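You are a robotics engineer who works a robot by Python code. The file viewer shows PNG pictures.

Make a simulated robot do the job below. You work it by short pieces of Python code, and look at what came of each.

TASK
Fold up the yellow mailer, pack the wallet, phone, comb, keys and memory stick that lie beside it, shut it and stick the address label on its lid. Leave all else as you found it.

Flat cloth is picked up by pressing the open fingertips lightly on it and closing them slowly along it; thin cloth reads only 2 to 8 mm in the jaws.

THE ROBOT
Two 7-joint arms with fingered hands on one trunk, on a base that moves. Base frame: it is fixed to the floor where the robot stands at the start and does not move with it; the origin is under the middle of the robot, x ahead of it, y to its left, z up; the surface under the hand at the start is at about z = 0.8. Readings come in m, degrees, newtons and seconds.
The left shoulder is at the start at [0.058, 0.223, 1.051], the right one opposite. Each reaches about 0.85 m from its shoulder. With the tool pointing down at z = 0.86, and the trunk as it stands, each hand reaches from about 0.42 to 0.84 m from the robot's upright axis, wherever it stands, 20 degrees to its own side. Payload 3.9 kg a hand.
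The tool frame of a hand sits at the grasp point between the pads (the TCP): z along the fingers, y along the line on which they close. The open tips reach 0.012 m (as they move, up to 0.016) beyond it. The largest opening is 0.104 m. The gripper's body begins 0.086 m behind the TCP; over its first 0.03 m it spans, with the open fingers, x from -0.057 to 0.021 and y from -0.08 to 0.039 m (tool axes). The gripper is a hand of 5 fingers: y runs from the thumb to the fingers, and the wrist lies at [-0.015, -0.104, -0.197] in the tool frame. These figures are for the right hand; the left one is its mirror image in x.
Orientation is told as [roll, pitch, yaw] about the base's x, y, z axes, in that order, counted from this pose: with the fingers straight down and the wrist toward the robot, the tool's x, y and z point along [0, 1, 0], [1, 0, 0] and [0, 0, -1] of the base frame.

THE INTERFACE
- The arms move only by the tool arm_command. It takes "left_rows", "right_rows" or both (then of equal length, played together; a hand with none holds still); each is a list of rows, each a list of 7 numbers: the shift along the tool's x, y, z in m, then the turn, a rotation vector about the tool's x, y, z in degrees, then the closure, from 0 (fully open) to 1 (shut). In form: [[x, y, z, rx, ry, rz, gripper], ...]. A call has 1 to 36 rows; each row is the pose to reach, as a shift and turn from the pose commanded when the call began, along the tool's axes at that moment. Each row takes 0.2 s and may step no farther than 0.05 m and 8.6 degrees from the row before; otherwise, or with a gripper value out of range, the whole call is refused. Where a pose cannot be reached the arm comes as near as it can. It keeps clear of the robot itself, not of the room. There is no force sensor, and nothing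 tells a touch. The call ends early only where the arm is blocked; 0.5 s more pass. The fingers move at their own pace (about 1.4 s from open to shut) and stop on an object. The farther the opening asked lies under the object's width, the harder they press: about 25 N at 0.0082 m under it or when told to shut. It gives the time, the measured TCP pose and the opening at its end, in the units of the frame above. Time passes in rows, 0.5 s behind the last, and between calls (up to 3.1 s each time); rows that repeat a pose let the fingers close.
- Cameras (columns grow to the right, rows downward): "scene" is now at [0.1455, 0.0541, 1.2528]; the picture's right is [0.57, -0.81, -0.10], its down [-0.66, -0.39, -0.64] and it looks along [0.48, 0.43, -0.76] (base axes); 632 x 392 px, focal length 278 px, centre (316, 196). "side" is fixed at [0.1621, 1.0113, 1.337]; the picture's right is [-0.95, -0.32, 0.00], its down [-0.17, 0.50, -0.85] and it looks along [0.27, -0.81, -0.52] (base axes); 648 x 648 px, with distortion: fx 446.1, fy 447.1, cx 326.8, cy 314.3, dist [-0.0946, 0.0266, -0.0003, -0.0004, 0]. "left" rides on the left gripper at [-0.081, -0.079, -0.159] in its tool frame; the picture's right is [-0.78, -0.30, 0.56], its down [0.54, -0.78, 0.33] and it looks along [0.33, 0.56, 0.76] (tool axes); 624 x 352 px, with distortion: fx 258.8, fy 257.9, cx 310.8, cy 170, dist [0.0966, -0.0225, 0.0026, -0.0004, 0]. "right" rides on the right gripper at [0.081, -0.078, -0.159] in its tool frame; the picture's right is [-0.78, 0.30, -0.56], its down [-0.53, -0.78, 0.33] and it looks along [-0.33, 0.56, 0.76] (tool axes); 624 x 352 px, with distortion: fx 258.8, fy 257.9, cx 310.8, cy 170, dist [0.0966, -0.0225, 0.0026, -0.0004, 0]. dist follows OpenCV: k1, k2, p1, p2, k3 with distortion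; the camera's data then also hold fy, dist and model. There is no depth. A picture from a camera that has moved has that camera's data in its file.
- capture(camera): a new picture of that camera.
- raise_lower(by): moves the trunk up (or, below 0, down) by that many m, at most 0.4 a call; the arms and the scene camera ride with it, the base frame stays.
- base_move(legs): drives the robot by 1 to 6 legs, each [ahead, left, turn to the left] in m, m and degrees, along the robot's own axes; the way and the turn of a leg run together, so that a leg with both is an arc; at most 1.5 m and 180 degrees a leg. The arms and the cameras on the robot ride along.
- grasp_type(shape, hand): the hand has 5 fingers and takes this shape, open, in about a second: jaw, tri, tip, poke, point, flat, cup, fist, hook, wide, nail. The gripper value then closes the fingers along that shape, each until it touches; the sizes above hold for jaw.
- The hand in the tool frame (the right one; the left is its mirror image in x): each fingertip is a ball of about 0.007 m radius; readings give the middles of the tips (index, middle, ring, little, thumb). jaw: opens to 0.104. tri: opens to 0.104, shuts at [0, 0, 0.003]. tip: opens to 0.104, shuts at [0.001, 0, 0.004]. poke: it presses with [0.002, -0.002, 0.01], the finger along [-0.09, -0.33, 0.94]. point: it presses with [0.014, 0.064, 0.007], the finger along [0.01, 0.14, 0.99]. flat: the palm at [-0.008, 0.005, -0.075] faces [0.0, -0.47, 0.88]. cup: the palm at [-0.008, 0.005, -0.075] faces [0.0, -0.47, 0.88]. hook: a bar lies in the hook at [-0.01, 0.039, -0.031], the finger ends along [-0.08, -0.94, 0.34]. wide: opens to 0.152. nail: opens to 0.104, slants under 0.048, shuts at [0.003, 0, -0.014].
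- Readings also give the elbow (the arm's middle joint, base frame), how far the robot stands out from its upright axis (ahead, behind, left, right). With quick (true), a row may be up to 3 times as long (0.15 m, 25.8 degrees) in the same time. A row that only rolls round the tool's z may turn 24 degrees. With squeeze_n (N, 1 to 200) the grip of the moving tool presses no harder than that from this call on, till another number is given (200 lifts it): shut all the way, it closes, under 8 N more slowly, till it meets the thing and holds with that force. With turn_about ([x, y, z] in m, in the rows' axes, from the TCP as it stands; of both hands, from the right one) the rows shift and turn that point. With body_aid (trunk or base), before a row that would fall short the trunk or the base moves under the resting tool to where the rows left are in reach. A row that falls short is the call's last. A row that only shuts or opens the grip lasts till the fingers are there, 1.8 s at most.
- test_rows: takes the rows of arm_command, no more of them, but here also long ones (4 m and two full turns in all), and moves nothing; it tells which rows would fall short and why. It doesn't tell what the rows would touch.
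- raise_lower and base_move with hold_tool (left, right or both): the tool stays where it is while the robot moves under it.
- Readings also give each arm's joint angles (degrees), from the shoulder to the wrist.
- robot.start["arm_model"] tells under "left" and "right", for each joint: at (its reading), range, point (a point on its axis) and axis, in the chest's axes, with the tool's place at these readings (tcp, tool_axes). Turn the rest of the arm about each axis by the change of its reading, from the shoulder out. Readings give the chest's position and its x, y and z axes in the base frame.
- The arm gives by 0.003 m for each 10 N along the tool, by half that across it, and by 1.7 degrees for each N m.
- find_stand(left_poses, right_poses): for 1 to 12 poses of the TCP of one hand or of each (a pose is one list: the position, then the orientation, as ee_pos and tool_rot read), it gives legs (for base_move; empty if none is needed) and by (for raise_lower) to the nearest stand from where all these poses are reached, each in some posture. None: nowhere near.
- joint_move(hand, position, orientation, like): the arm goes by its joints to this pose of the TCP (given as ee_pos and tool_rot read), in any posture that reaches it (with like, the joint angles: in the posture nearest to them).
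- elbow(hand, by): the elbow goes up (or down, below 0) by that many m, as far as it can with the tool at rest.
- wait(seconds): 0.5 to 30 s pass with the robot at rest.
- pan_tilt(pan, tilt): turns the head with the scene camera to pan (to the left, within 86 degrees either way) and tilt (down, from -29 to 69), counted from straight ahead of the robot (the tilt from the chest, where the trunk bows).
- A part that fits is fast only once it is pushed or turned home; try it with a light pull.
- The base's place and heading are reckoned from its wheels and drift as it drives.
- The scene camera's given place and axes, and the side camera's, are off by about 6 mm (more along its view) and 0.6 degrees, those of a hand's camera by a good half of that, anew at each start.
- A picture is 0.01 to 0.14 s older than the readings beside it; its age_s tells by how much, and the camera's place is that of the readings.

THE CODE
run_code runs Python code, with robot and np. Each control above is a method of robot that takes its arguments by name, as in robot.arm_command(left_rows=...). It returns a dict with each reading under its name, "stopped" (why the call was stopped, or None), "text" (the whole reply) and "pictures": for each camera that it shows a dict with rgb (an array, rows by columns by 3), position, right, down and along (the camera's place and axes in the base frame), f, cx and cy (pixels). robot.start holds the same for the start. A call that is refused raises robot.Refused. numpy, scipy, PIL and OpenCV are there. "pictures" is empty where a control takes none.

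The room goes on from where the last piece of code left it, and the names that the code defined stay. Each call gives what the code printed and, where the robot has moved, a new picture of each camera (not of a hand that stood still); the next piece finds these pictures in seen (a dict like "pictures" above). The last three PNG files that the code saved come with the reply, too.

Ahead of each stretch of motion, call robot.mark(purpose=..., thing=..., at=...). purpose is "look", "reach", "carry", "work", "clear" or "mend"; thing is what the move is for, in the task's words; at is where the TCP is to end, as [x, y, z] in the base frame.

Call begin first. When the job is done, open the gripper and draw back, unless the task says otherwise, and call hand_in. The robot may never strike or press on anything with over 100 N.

Request:
begin()

```text
The code runs in /workdir/runs/start0.
t: 0.0
left_ee_pos: [0.3212, 0.4629, 1.0477]
left_tool_rot: [0.0, 0.1, 0.0]
left_finger_gap: 0.1036
left_shape: jaw
left_fingertips: [[-0.0068, 0.0582, 0.003], [0.0107, 0.0586, 0.0036], [0.0275, 0.0597, 0.0001], [0.0435, 0.0566, -0.0196], [-0.0001, -0.0596, 0.0016]]
left_joint angles: [10.1, 76.4, 57.3, 118.7, 89.7, -112.6, 18.5]
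left_elbow: [0.069, 0.5448, 0.9888]
right_ee_pos: [0.4334, 0.0534, 1.0101]
right_tool_rot: [-0.2, 0.1, 0.0]
right_finger_gap: 0.1036
right_shape: jaw
right_fingertips: [[0.0066, 0.0571, 0.003], [-0.0109, 0.0599, 0.0037], [-0.0278, 0.059, 0.0], [-0.0432, 0.0567, -0.0194], [0.0004, -0.0588, 0.002]]
right_joint angles: [113.7, 8.9, -73.9, 107.2, -108.8, 107.6, -87.8]
right_elbow: [0.3731, -0.2528, 1.1375]
trunk travel left (down, up): [-0.175, 0.216]
robot x, y, heading: [-0.0015, 0.0011, -0.2]
stands out: [0.51, 0.424, 0.613, 0.316]
chest position: [0.0187, 0.0029, 1.0571]
chest axes: [[0.9859, -0.0004, -0.1675], [0.0, 1.0, -0.0023], [0.1675, 0.0023, 0.9859]]
head pan, tilt: [35.5, 41.9]
at 0 s; pictures: scene, right, left, side
```

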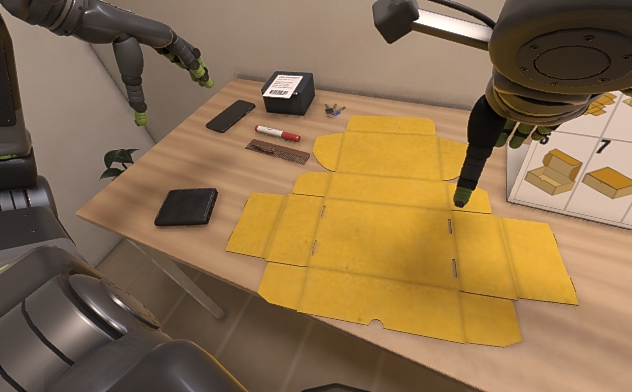

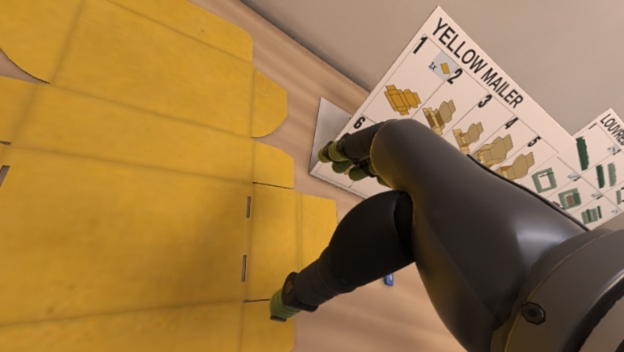

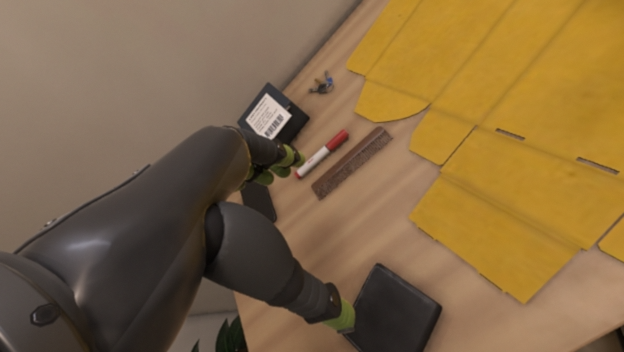

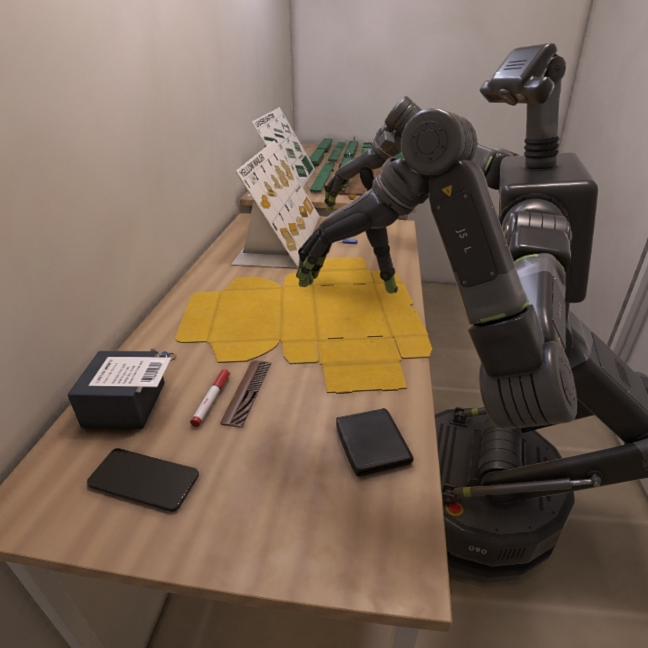

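```python
import cv2, json
from PIL import Image
print(robot.start.keys())
for k,v in robot.start.items():
    if k not in ('pictures','text'): print(k, v)
for k,p in robot.start['pictures'].items():
    print(k,{a:b for a,b in p.items() if a!='rgb'})
def save(img,name,box=None,s=3):
    if isinstance(img,dict): img=img['rgb']
    if box is not None: img=img[box[1]:box[3],box[0]:box[2]]
    img=cv2.resize(np.ascontiguousarray(img),None,fx=s,fy=s,interpolation=cv2.INTER_CUBIC)
    Image.fromarray(img).save(name)
P0=robot.start['pictures']
save(P0['right'],'a.png',(300,0,624,230),4)
save(P0['scene'],'b.png',None,2.5)
save(P0['side'],'c.png',(50,90,450,530),3)
print([m for m in dir(robot) if not m.startswith('_')])
```

```text
dict_keys(['stopped', 'text', 't', 'left_ee_pos', 'left_tool_rot', 'left_finger_gap', 'left_shape', 'left_fingertips', 'left_joint angles', 'left_elbow', 'right_ee_pos', 'right_tool_rot', 'right_finger_gap', 'right_shape', 'right_fingertips', 'right_joint angles', 'right_elbow', 'trunk travel left (down, up)', 'robot x, y, heading', 'stands out', 'chest position', 'chest axes', 'head pan, tilt', 'pictures', 'arm_model'])
stopped None
t 0.0
left_ee_pos [0.3212, 0.4629, 1.0477]
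left_tool_rot [0.0, 0.1, 0.0]
left_finger_gap 0.1036
left_shape jaw
left_fingertips [[-0.0068, 0.0582, 0.003], [0.0107, 0.0586, 0.0036], [0.0275, 0.0597, 0.0001], [0.0435, 0.0566, -0.0196], [-0.0001, -0.0596, 0.0016]]
left_joint angles [10.1, 76.4, 57.3, 118.7, 89.7, -112.6, 18.5]
left_elbow [0.069, 0.5448, 0.9888]
right_ee_pos [0.4334, 0.0534, 1.0101]
right_tool_rot [-0.2, 0.1, 0.0]
right_finger_gap 0.1036
right_shape jaw
right_fingertips [[0.0066, 0.0571, 0.003], [-0.0109, 0.0599, 0.0037], [-0.0278, 0.059, 0.0], [-0.0432, 0.0567, -0.0194], [0.0004, -0.0588, 0.002]]
right_joint angles [113.7, 8.9, -73.9, 107.2, -108.8, 107.6, -87.8]
right_elbow [0.3731, -0.2528, 1.1375]
trunk travel left (down, up) [-0.175, 0.216]
robot x, y, heading [-0.0015, 0.0011, -0.2]
stands out [0.51, 0.424, 0.613, 0.316]
chest position [0.0187, 0.0029, 1.0571]
chest axes [[0.9859, -0.0004, -0.1675], [0.0, 1.0, -0.0023], [0.1675, 0.0023, 0.9859]]
head pan, tilt [35.5, 41.9]
arm_model {'left': {'at': [10.07, 76.4, 57.26, 118.73, 89.7, -112.64, 18.5], 'range': [[-66.0, 170.0], [-23.0, 147.0], [-147.0, 147.0], [2.0, 144.0], [-164.0, 164.0], [-115.0, 115.0], [-172.0, 172.0]], 'point': [[0.0389, 0.1511, 0.0008], [0.0388, 0.2206, 0.001], [0.0429, 0.3162, -0.0215], [0.06, 0.5432, -0.0561], [0.0956, 0.5335, 0.0356], [0.1616, 0.4727, 0.2206], [0.2016, 0.4728, 0.1828]], 'axis': [[0.0004, -1.0, -0.0023], [0.9844, 0.0, 0.1758], [-0.041, -0.9725, 0.2293], [0.9205, -0.126, -0.3699], [-0.3211, 0.2957, -0.8997], [-0.2179, -0.9476, -0.2337], [-0.7271, -0.0021, 0.6866]], 'slides': [False, False, False, False, False, False, False], 'tcp': [0.2976, 0.4582, 0.0436], 'tool_axes': [[0.0001, 1.0, 0.0031], [0.9859, -0.0006, 0.1675], [0.1675, 0.003, -0.9859]]}, 'right': {'at': [113.73, 8.94, -73.87, 107.24, -108.81, 107.57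, -87.84], 'range': [[-66.0, 170.0], [-23.0, 147.0], [-147.0, 147.0], [2.0, 144.0], [-164.0, 164.0], [-115.0, 115.0], [-172.0, 172.0]], 'point': [[0.039, -0.1559, 0.0001], [0.039, -0.2255, 0.0], [0.1279, -0.2408, 0.0391], [0.3356, -0.2576, 0.1367], [0.3294, -0.1628, 0.1641], [0.279, 0.0329, 0.202], [0.319, 0.0331, 0.1642]], 'axis': [[0.0004, -1.0, -0.0023], [0.4033, 0.0022, -0.915], [0.904, -0.1559, 0.3981], [-0.4269, -0.2766, 0.861], [-0.2448, 0.9519, 0.1844], [-0.6864, -0.0358, -0.7263], [0.7267, 0.003, -0.687]], 'slides': [False, False, False, False, False, False, False], 'tcp': [0.4149, 0.0486, 0.025], 'tool_axes': [[-0.0009, 1.0, 0.0034], [0.986, 0.0003, 0.1669], [0.1669, 0.0035, -0.986]]}}
scene {'position': array([0.1455, 0.0541, 1.2528]), 'right': array([ 0.5729, -0.814 , -0.0955]), 'down': array([-0.6608, -0.3899, -0.6413]), 'along': array([ 0.4848,  0.4305, -0.7613]), 'f': 277.7, 'cx': 316.0, 'cy': 196.0, 'age_s': 0.021}
right {'position': array([0.3563, 0.1345, 1.169 ]), 'right': array([ 0.2963, -0.7758,  0.5571]), 'down': array([-0.7768, -0.5351, -0.3321]), 'along': array([ 0.5558, -0.3343, -0.7612]), 'f': 258.8, 'cx': 310.8, 'cy': 170.0, 'fy': 257.9, 'dist': array([ 0.0966, -0.0225,  0.0026, -0.0004,  0.    ]), 'model': 'radial', 'age_s': 0.031}
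left {'position': array([0.2429, 0.3805, 1.2053]), 'right': array([-0.2965, -0.7769, -0.5555]), 'down': array([-0.778 ,  0.5338, -0.3312]), 'along': array([ 0.5539,  0.334 , -0.7627]), 'f': 258.8, 'cx': 310.8, 'cy': 170.0, 'fy': 257.9, 'dist': array([ 0.0966, -0.0225,  0.0026, -0.0004,  0.    ]), 'model': 'radial', 'age_s': 0.031}
side {'position': array([0.1621, 1.0113, 1.337 ]), 'right': array([-0.9469, -0.3216,  0.    ]), 'down': array([-0.1687,  0.4967, -0.8514]), 'along': array([ 0.2738, -0.8061, -0.5246]), 'f': 446.1, 'cx': 326.8, 'cy': 314.3, 'fy': 447.1, 'dist': array([-0.0946,  0.0266, -0.0003, -0.0004,  0.    ]), 'model': 'radial', 'age_s': 0.03}
['Refused', 'start']
at 0 s; pictures: a.png, b.png, c.png
```

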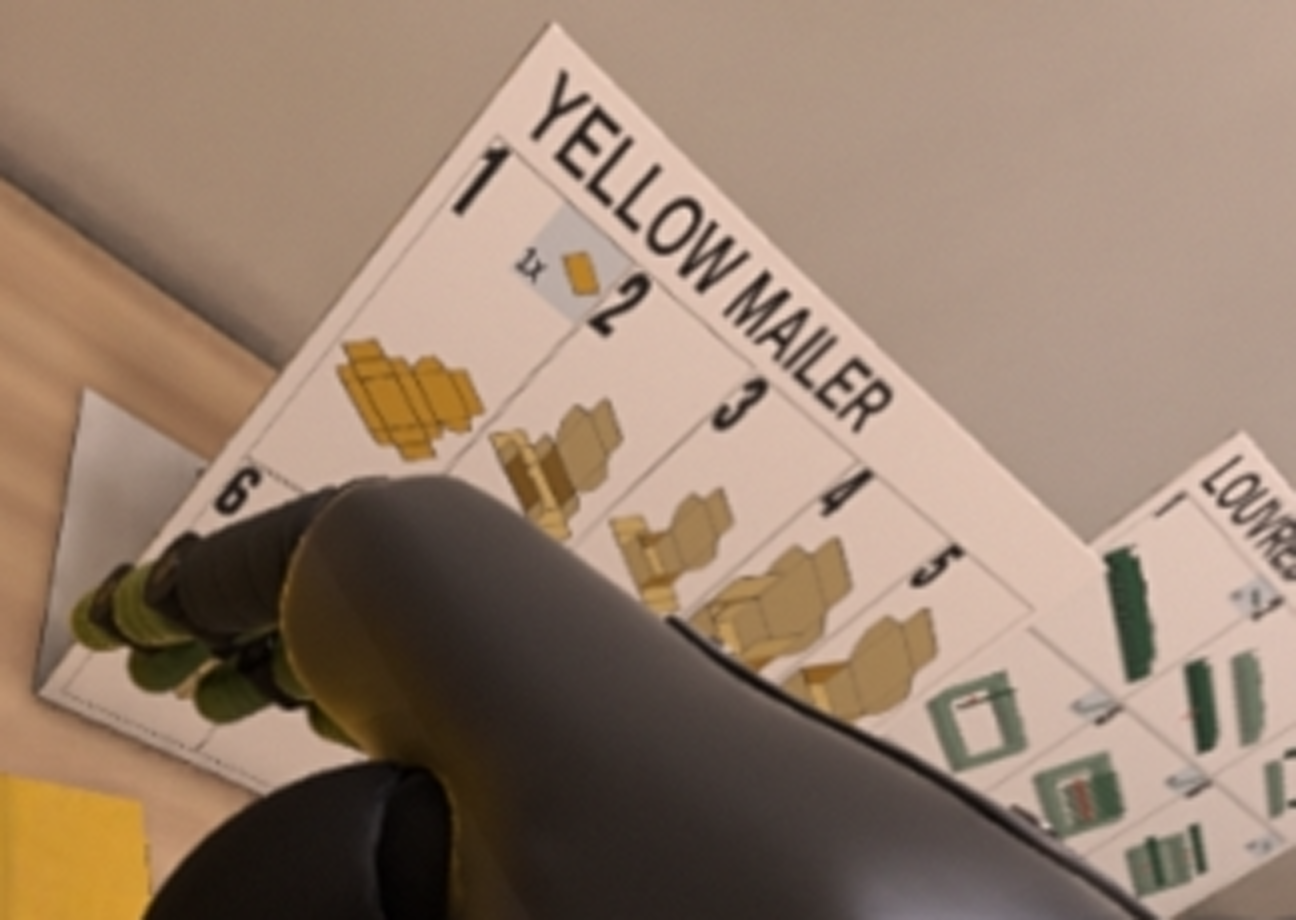

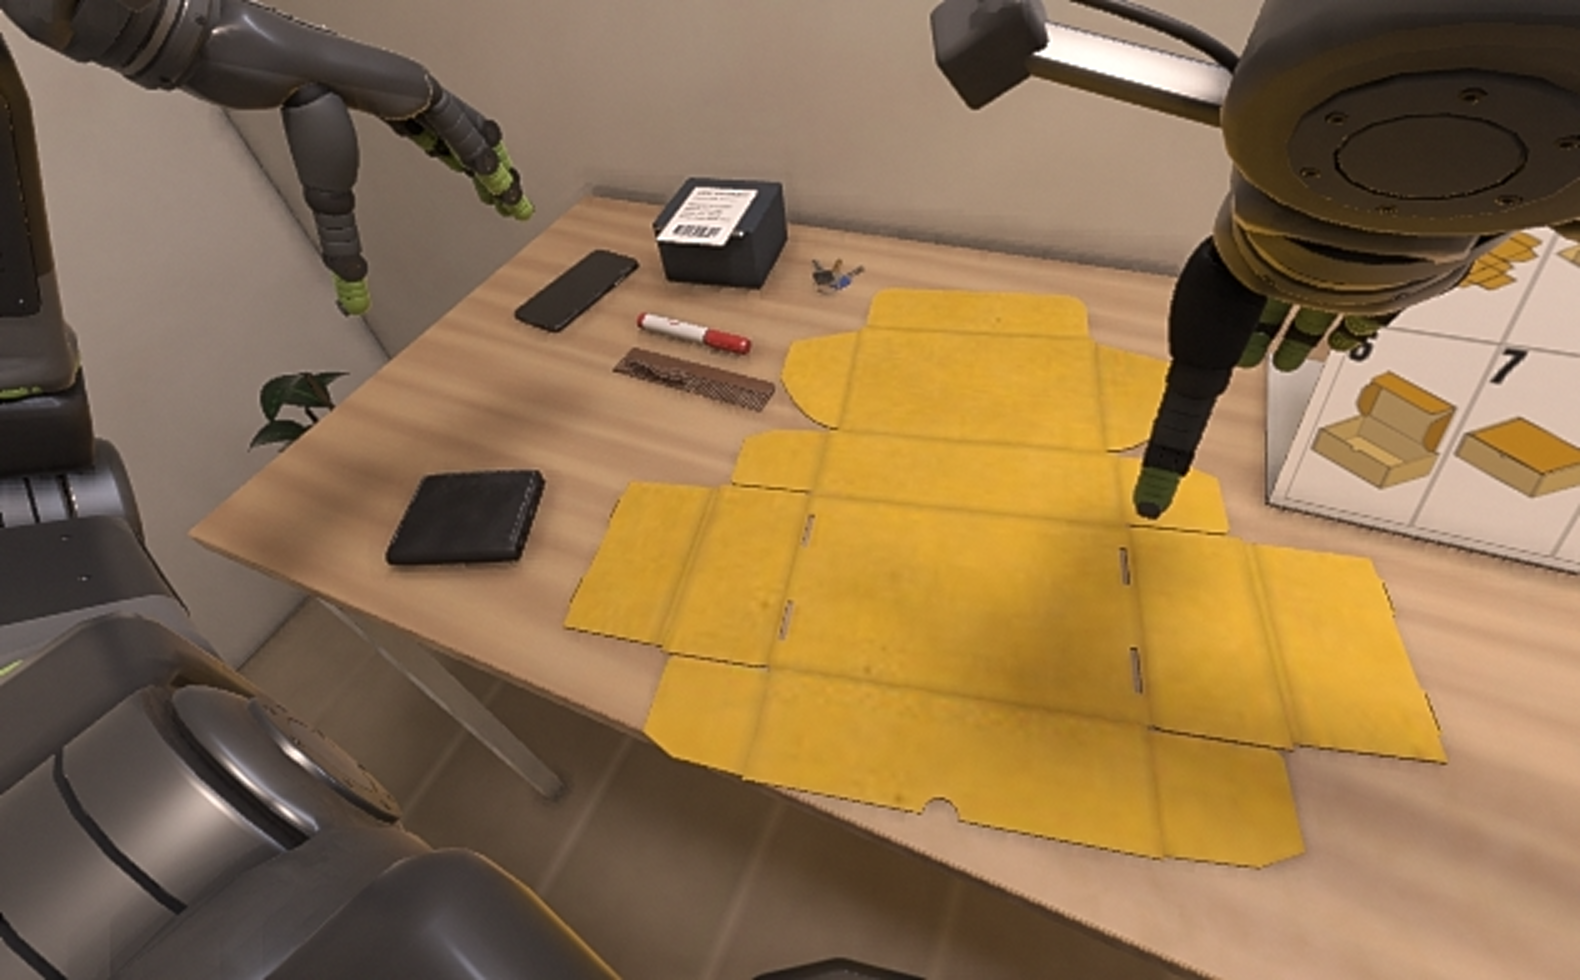

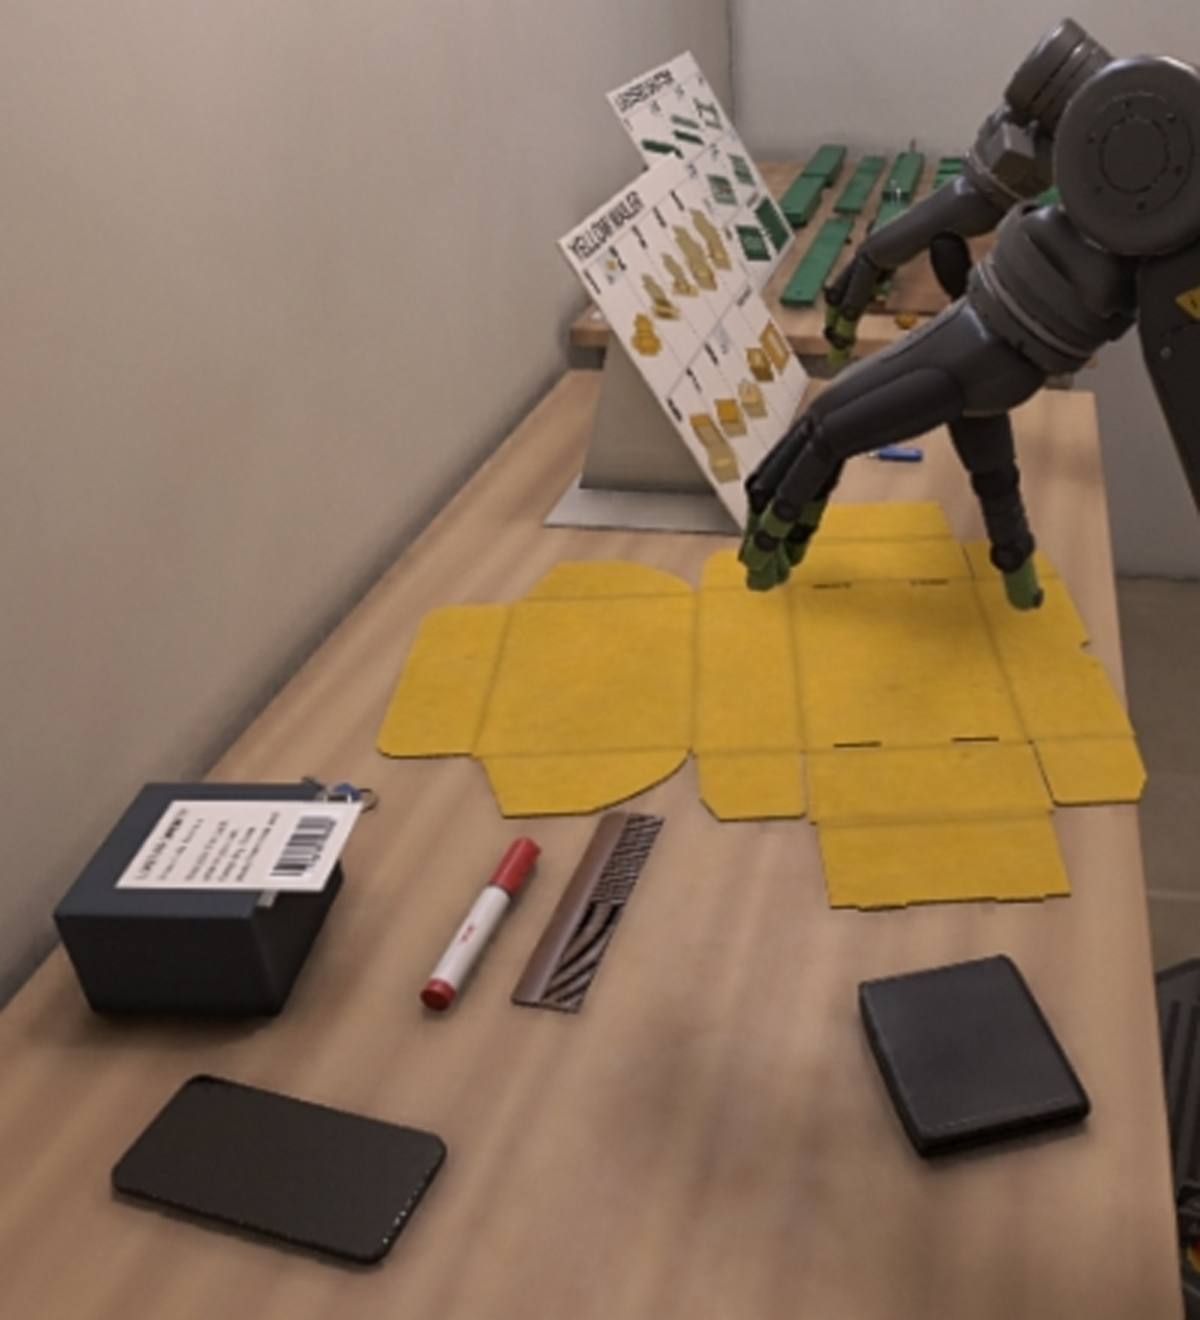

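```python
from scipy.spatial.transform import Rotation as Rot
def cam_K(c):
    return np.array([[c['f'],0,c['cx']],[0,c.get('fy',c['f']),c['cy']],[0,0,1.]]), np.array(c.get('dist',np.zeros(5)),float)
def cam_R(c): return np.array([c['right'],c['down'],c['along']],float)
def proj(c,P):
    P=np.atleast_2d(np.array(P,float)); K,d=cam_K(c)
    q=(P-np.array(c['position']))@cam_R(c).T
    z=np.where(q[:,2]>1e-3,q[:,2],np.nan)
    x=q[:,0]/z;y=q[:,1]/z; r2=x*x+y*y
    bad=r2>(2.6 if np.any(d) else 50)
    k=1+d[0]*r2+d[1]*r2**2+d[4]*r2**3
    xd=x*k+2*d[2]*x*y+d[3]*(r2+2*x*x); yd=y*k+d[2]*(r2+2*y*y)+2*d[3]*x*y
    o=np.c_[K[0,0]*xd+K[0,2],K[1,1]*yd+K[1,2]]; o[bad]=np.nan
    return o
def ray(c,uv):
    K,d=cam_K(c); uv=np.atleast_2d(np.array(uv,float))
    n=cv2.undistortPointsIter(uv.reshape(-1,1,2),K,d,None,None,(3,50,1e-9)).reshape(-1,2)
    v=np.c_[n,np.ones(len(n))]@cam_R(c)
    return v/np.linalg.norm(v,axis=1,keepdims=True)
def onz(c,uv,z):
    v=ray(c,uv); o=np.array(c['position']); return o+v*((z-o[2])/v[:,2])[:,None]
def tri(obs):
    A=np.zeros((3,3));b=np.zeros(3);L=[]
    for c,uv in obs:
        v=ray(c,uv)[0];M=np.eye(3)-np.outer(v,v);A+=M;b+=M@c['position'];L.append((M,np.array(c['position'])))
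    p=np.linalg.solve(A,b); return p,[round(float(np.linalg.norm(M@(p-o))),4) for M,o in L]
def planeview(c,O,U,V,w,h,res):
    # pixel (i,j)-> O+U*j*res+V*i*res
    jj,ii=np.meshgrid(np.arange(w),np.arange(h))
    P=np.array(O)+jj.reshape(-1,1)*res*np.array(U)+ii.reshape(-1,1)*res*np.array(V)
    uv=np.nan_to_num(proj(c,P),nan=-10).astype(np.float32).reshape(h,w,2)
    return cv2.remap(np.ascontiguousarray(c['rgb']),uv[...,0],uv[...,1],cv2.INTER_CUBIC)
def top(c,z,x0,x1,y0,y1,res=0.001,grid=0.05,name=None):
    # up = +x, left=+y
    w=int((y1-y0)/res);h=int((x1-x0)/res)
    im=planeview(c,[x1,y1,z],[0,-1,0],[-1,0,0],w,h,res)
    if grid:
        for x in np.arange(np.ceil(x0/grid)*grid,x1,grid):
            i=int(round((x1-x)/res)); cv2.putText(im,'%.2f'%x,(2,i-2),0,0.4,(0,255,255),1)
            for y in np.arange(np.ceil(y0/grid)*grid,y1,grid):
                j=int(round((y1-y)/res)); cv2.drawMarker(im,(j,i),(0,255,255),cv2.MARKER_CROSS,7,1)
        for y in np.arange(np.ceil(y0/grid)*grid,y1,grid):
            j=int(round((y1-y)/res)); cv2.putText(im,'%.2f'%y,(j-12,12),0,0.4,(0,255,255),1)
    if name: Image.fromarray(im).save(name)
    return im
np.set_printoptions(precision=4,suppress=True,linewidth=150)
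S,D,Rr,Ll=P0['scene'],P0['side'],P0['right'],P0['left']
print(tri([(S,(226,251.3)),(D,(406.6,388)),(Ll,(524,303))]))
print(tri([(S,(578.4,305)),(D,(363,257))]))
print(tri([(S,(76,214)),(D,(451,622))]))
top(S,0.8,0.1,0.9,-0.4,0.85,name='a.png');top(D,0.8,0.1,0.9,-0.4,0.85,name='b.png');top(Ll,0.8,0.1,0.9,-0.4,0.85,name='c.png');
```

```text
(array([0.2283, 0.3785, 0.7998]), [0.0056, 0.0053, 0.0009])
(array([ 0.4484, -0.1428,  0.8061]), [0.0063, 0.0063])
(array([0.1073, 0.7556, 0.7976]), [0.0046, 0.0046])
at 0 s; pictures: a.png, b.png, c.png
```

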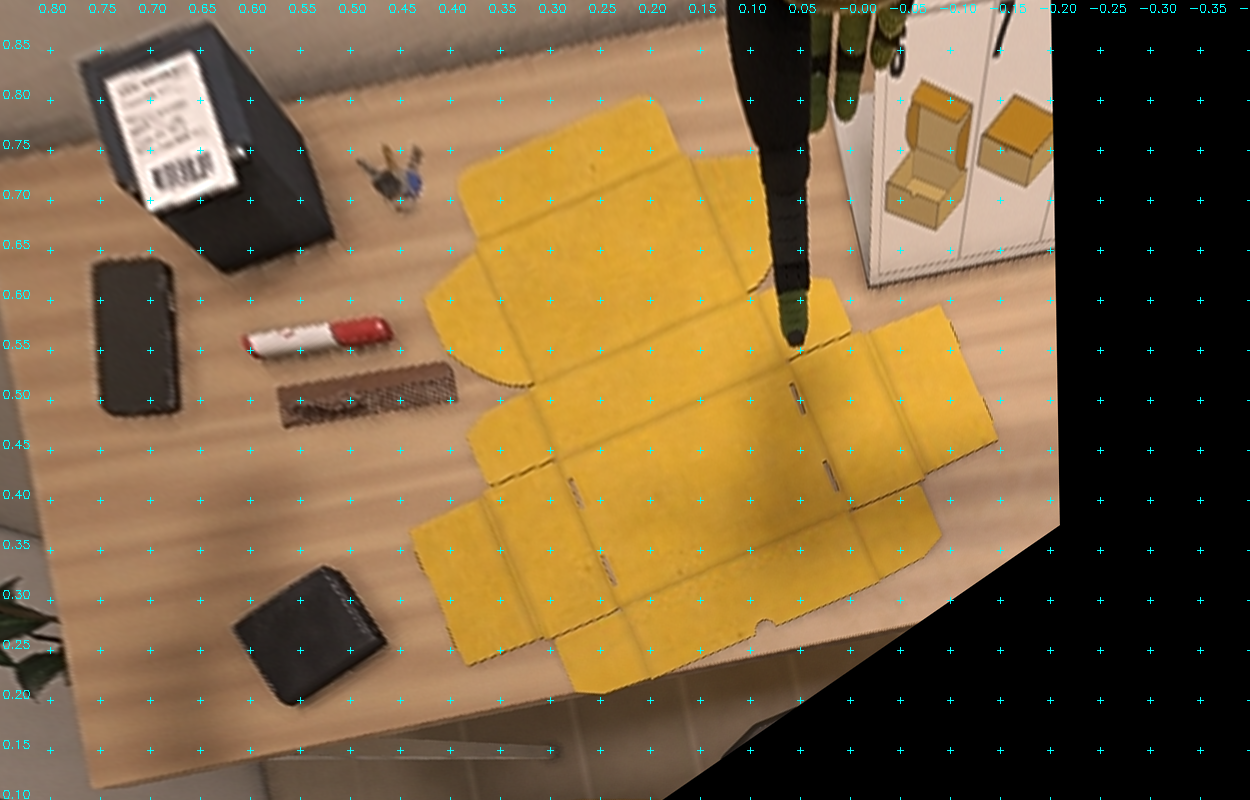

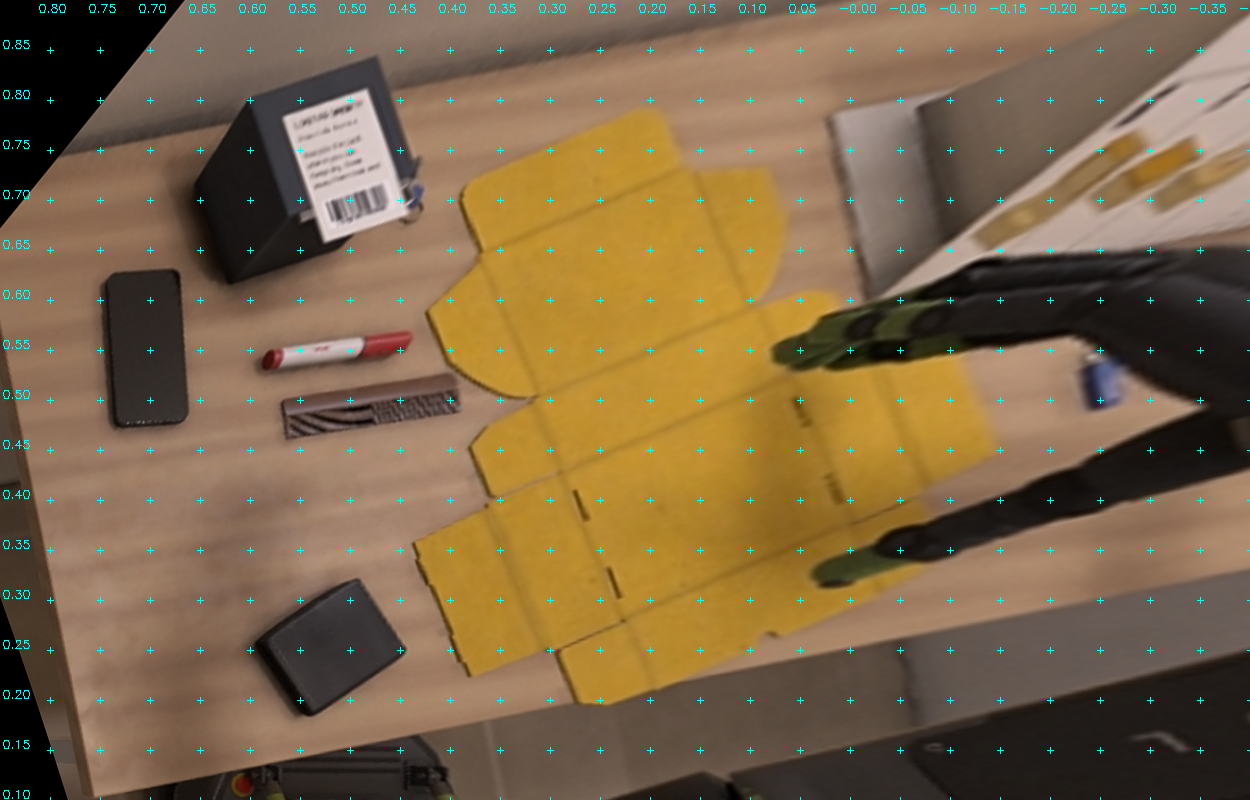

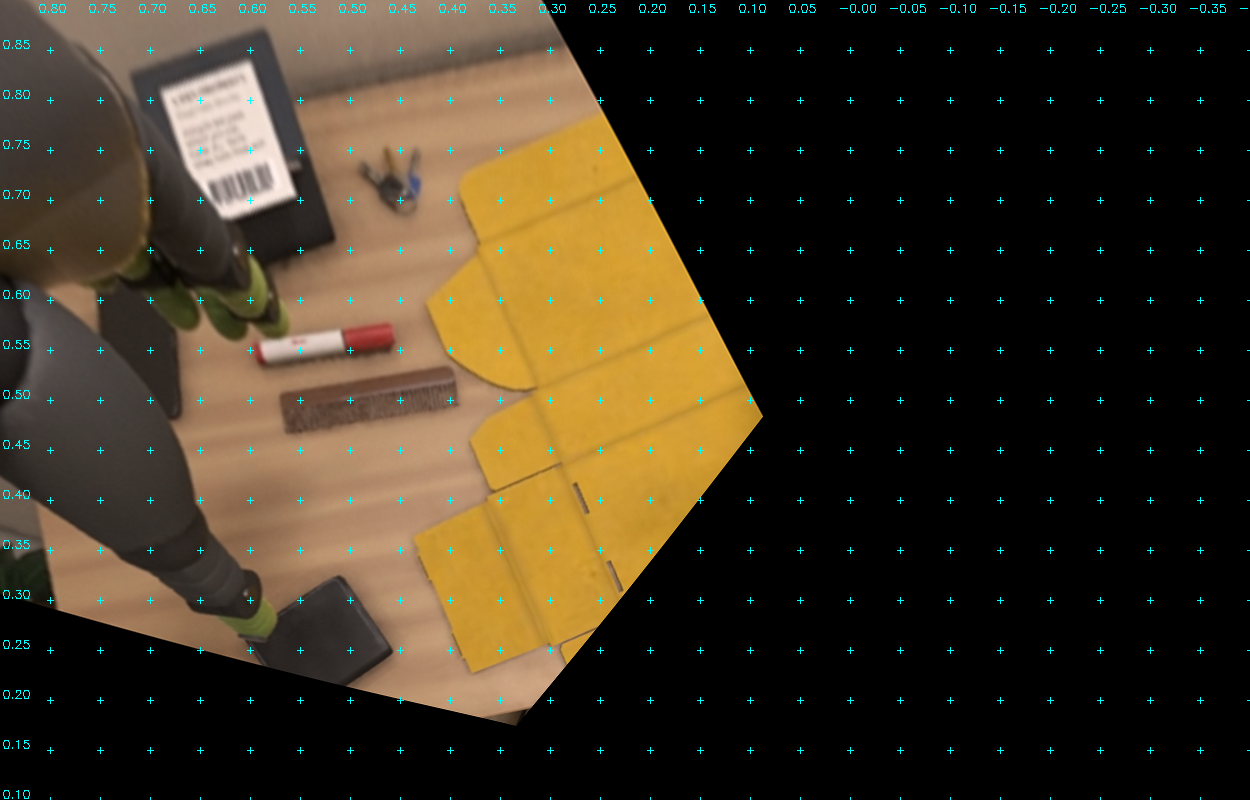

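```python
print(tri([(Rr,(438,6)),(D,(236,170))]))
print(tri([(Rr,(309.5,173)),(D,(299,268)),(S,(506.5,202))]))
print(tri([(Rr,(574,137)),(D,(276.5,141))]))
TL=tri([(Rr,(438,6)),(D,(236,170))])[0];BL=tri([(Rr,(309.5,173)),(D,(299,268)),(S,(506.5,202))])[0];TR=tri([(Rr,(574,137)),(D,(276.5,141))])[0]
U=(TR-TL)/np.linalg.norm(TR-TL);V=(BL-TL)/np.linalg.norm(BL-TL)
print(U,V,np.linalg.norm(TR-TL),np.linalg.norm(BL-TL))
def avg(cam,n=6):
    cs=[robot.capture(camera=cam)['pictures'][cam] for i in range(n)]
    c=dict(cs[0]); c['rgb']=np.mean([k['rgb'].astype(float) for k in cs],0).astype(np.uint8); return c
Da=avg('side');Ra=avg('right')
for nm,c in (('a.png',Da),('b.png',Ra),('c.png',S)):
    Image.fromarray(planeview(c,TL-0.02*U-0.02*V,U,V,1500,1000,0.00035)).save(nm)
```

```text
(array([0.7436, 0.0112, 1.0674]), [0.0032, 0.0032])
(array([ 0.6019, -0.0199,  0.8066]), [0.0097, 0.0109, 0.0022])
(array([ 0.7834, -0.3261,  1.0781]), [0.0039, 0.0039])
[ 0.1172 -0.9926  0.0315] [-0.4747 -0.1042 -0.8739] 0.3397783430417625 0.2983289567707367
at 0 s; pictures: a.png, b.png, c.png
```

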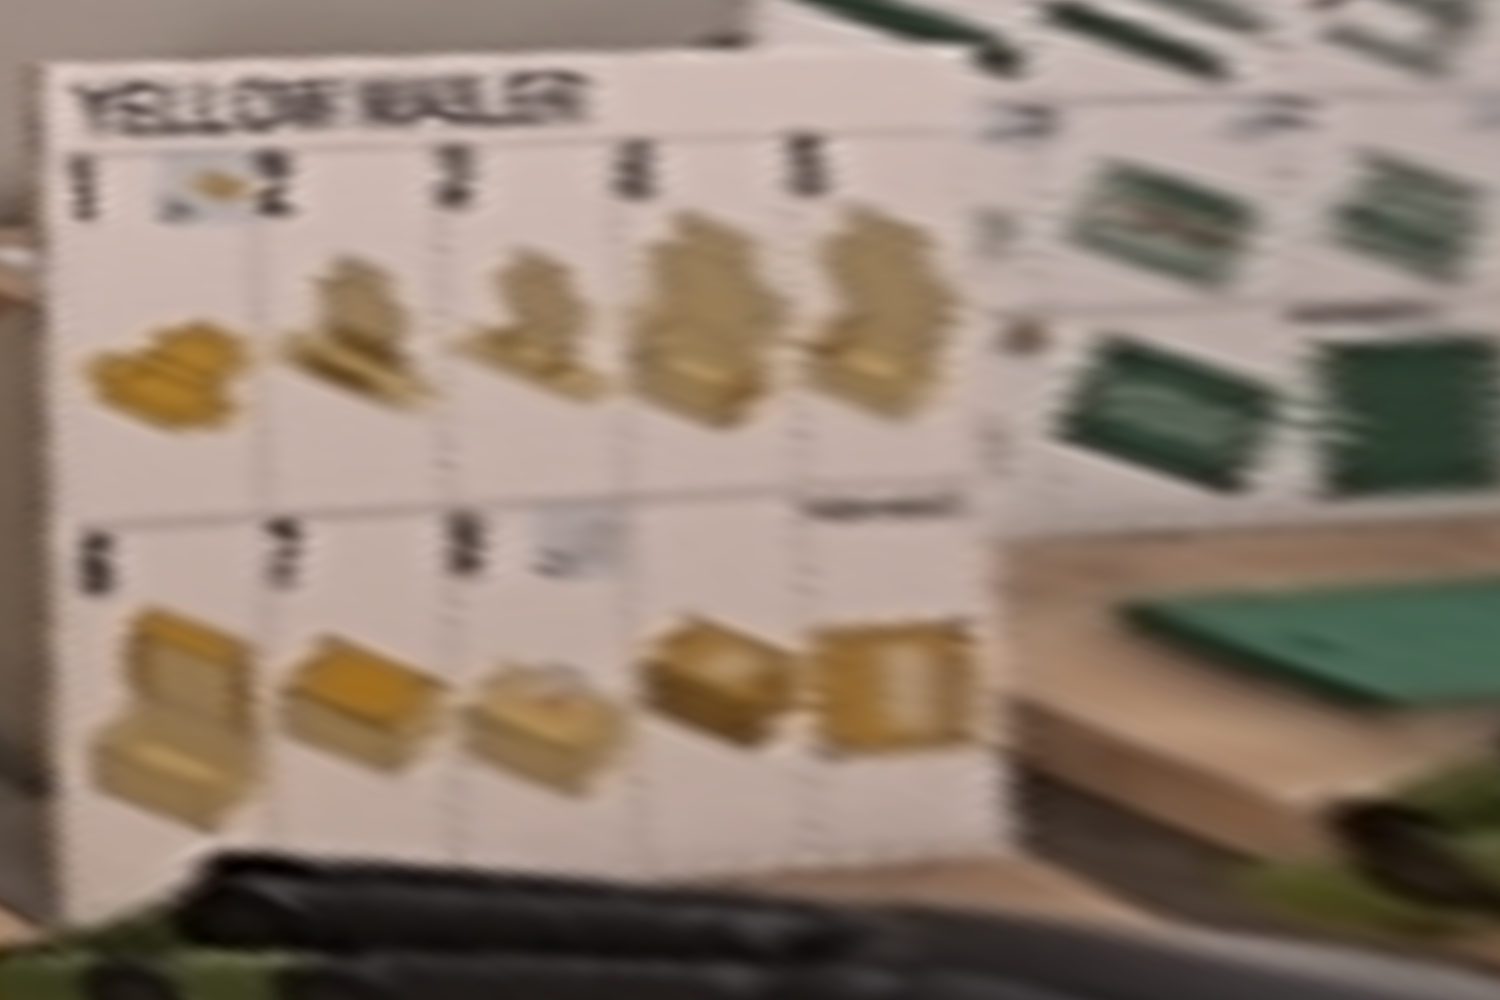

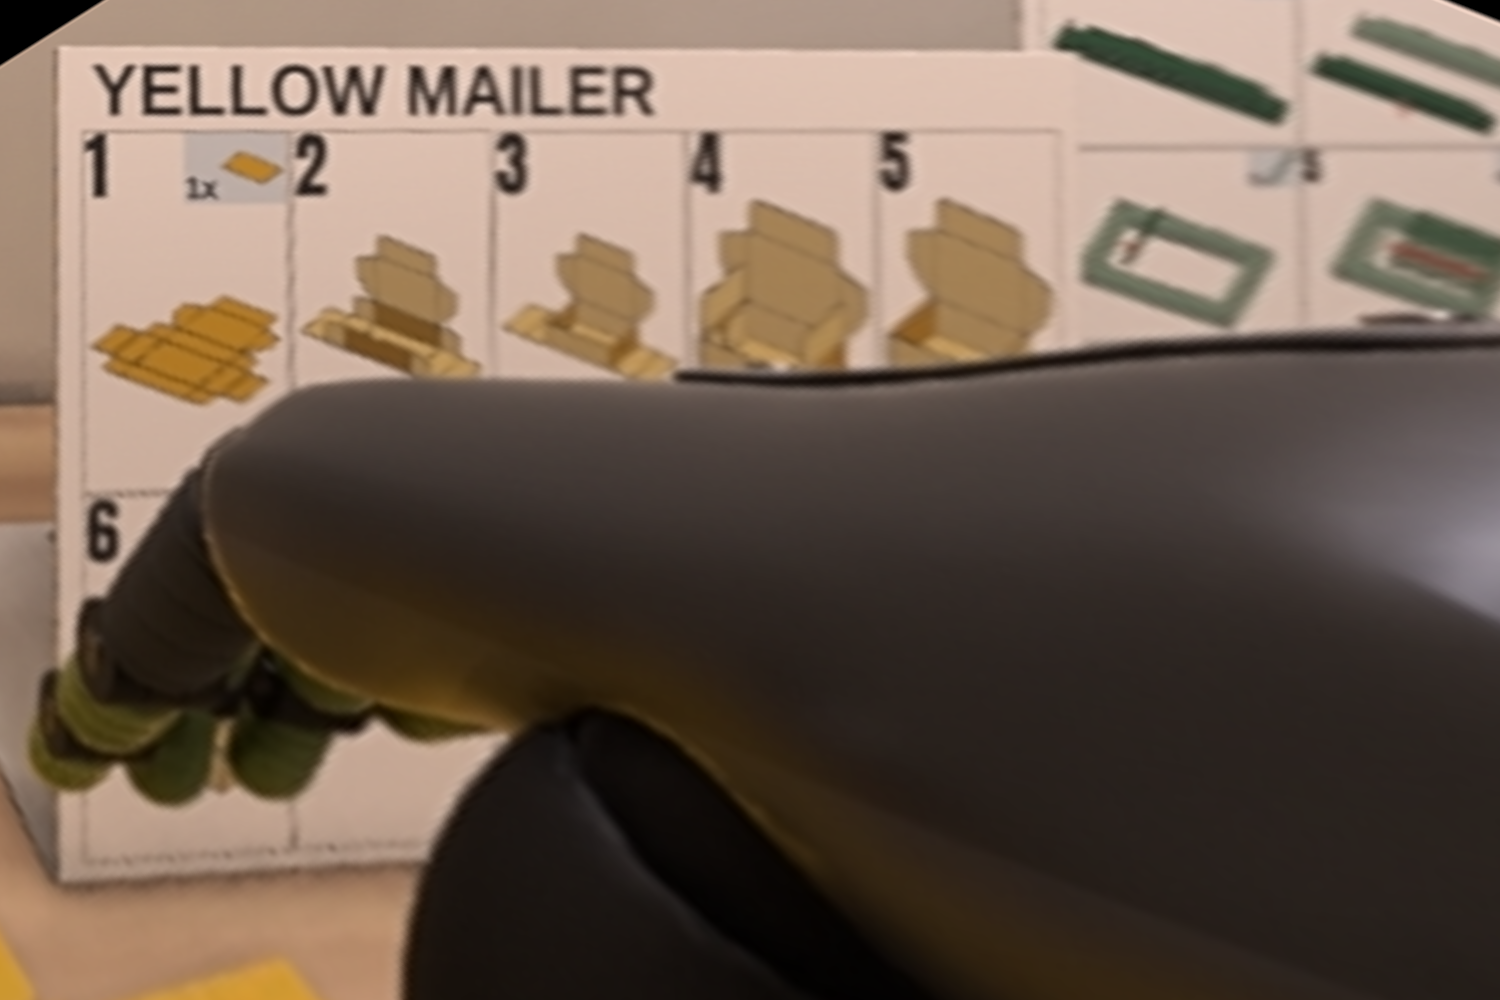

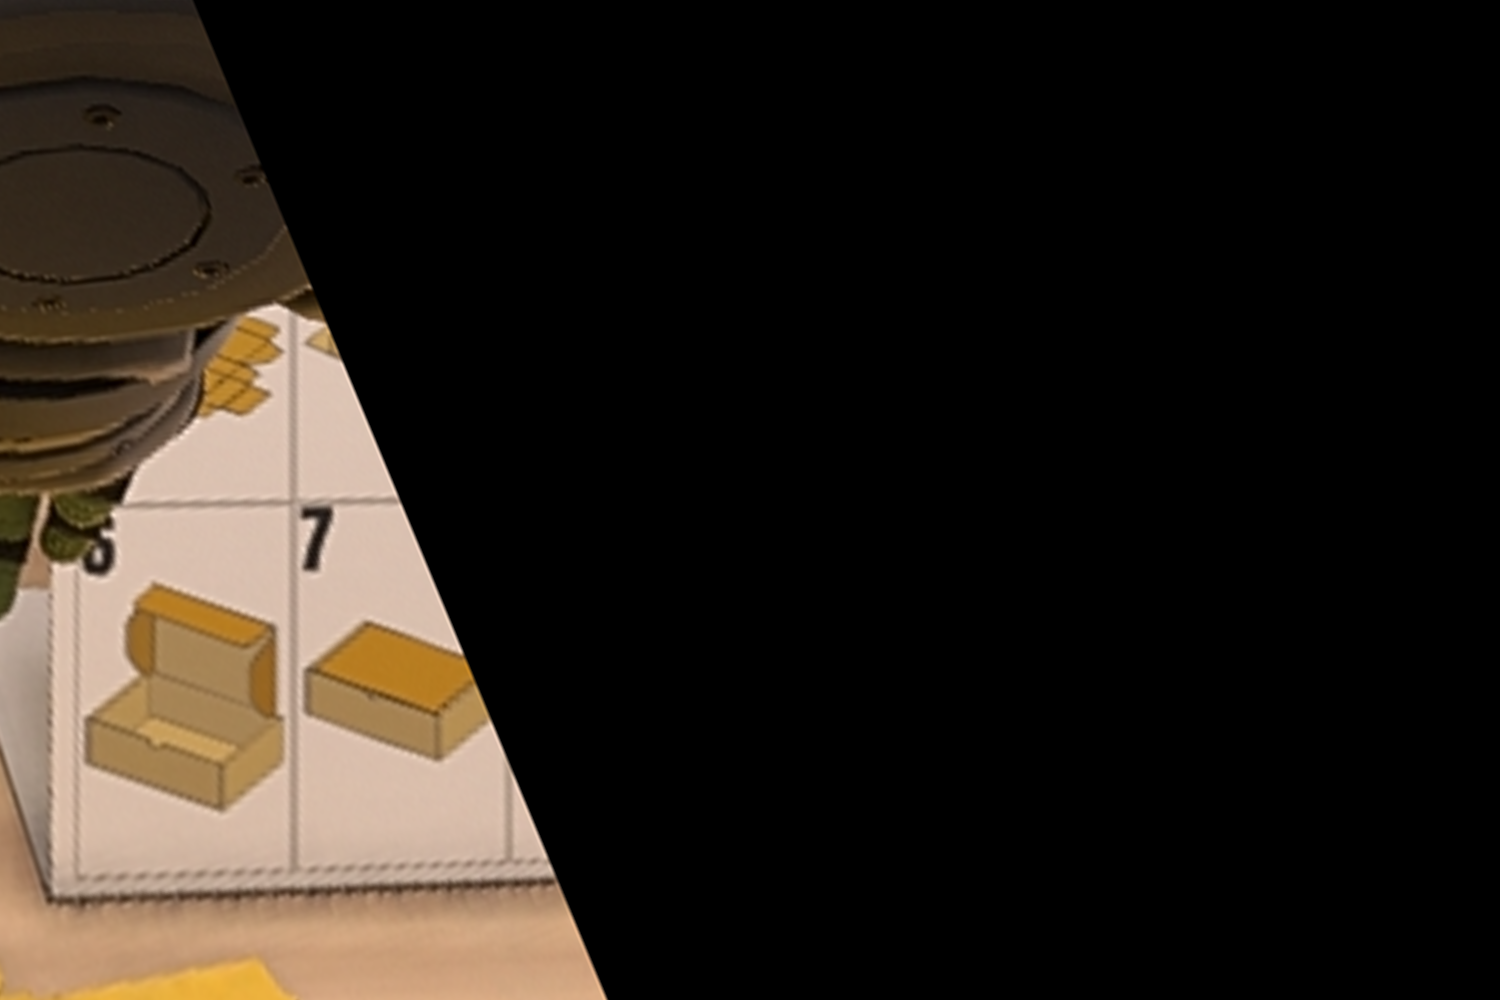

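```python
Sa=avg('scene');La=avg('left')
class BF:
    def __init__(s,c,yaw): s.set(c,yaw)
    def set(s,c,yaw):
        s.c=np.array(c,float); s.yaw=yaw; s.R=Rot.from_euler('z',yaw,degrees=True).as_matrix()
    def w(s,p): return np.array(p,float)@s.R.T+s.c
    def b(s,p): return (np.array(p,float)-s.c)@s.R
B=BF([0.413,0.145,0.8],22.7)
def btop(c,z,u0,u1,v0,v1,res=0.0005,grid=0.02,name=None,fr=None):
    fr=fr or B
    w=int((v1-v0)/res);h=int((u1-u0)/res)
    im=planeview(c,fr.w([u1,v1,z]),-fr.R[:,1],-fr.R[:,0],w,h,res)
    if grid:
        for x in np.arange(np.ceil(u0/grid)*grid,u1,grid):
            i=int(round((u1-x)/res)); cv2.putText(im,'%d'%round(x*1000),(2,i-2),0,0.4,(0,255,255),1)
            for y in np.arange(np.ceil(v0/grid)*grid,v1,grid):
                j=int(round((v1-y)/res)); cv2.drawMarker(im,(j,i),(0,160,255),cv2.MARKER_CROSS,5,1)
        for y in np.arange(np.ceil(v0/grid)*grid,v1,grid):
            j=int(round((v1-y)/res)); cv2.putText(im,'%d'%round(y*1000),(j-12,12),0,0.35,(0,255,255),1)
    if name: Image.fromarray(im).save(name)
    return im
btop(Sa,0.002,-0.19,0.42,-0.32,0.32,name='a.png');btop(La,0.002,-0.19,0.42,-0.32,0.32,name='b.png');btop(Ra,0.002,-0.19,0.42,-0.32,0.32,name='c.png');
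```

```text
at 0 s; pictures: a.png, b.png, c.png
```

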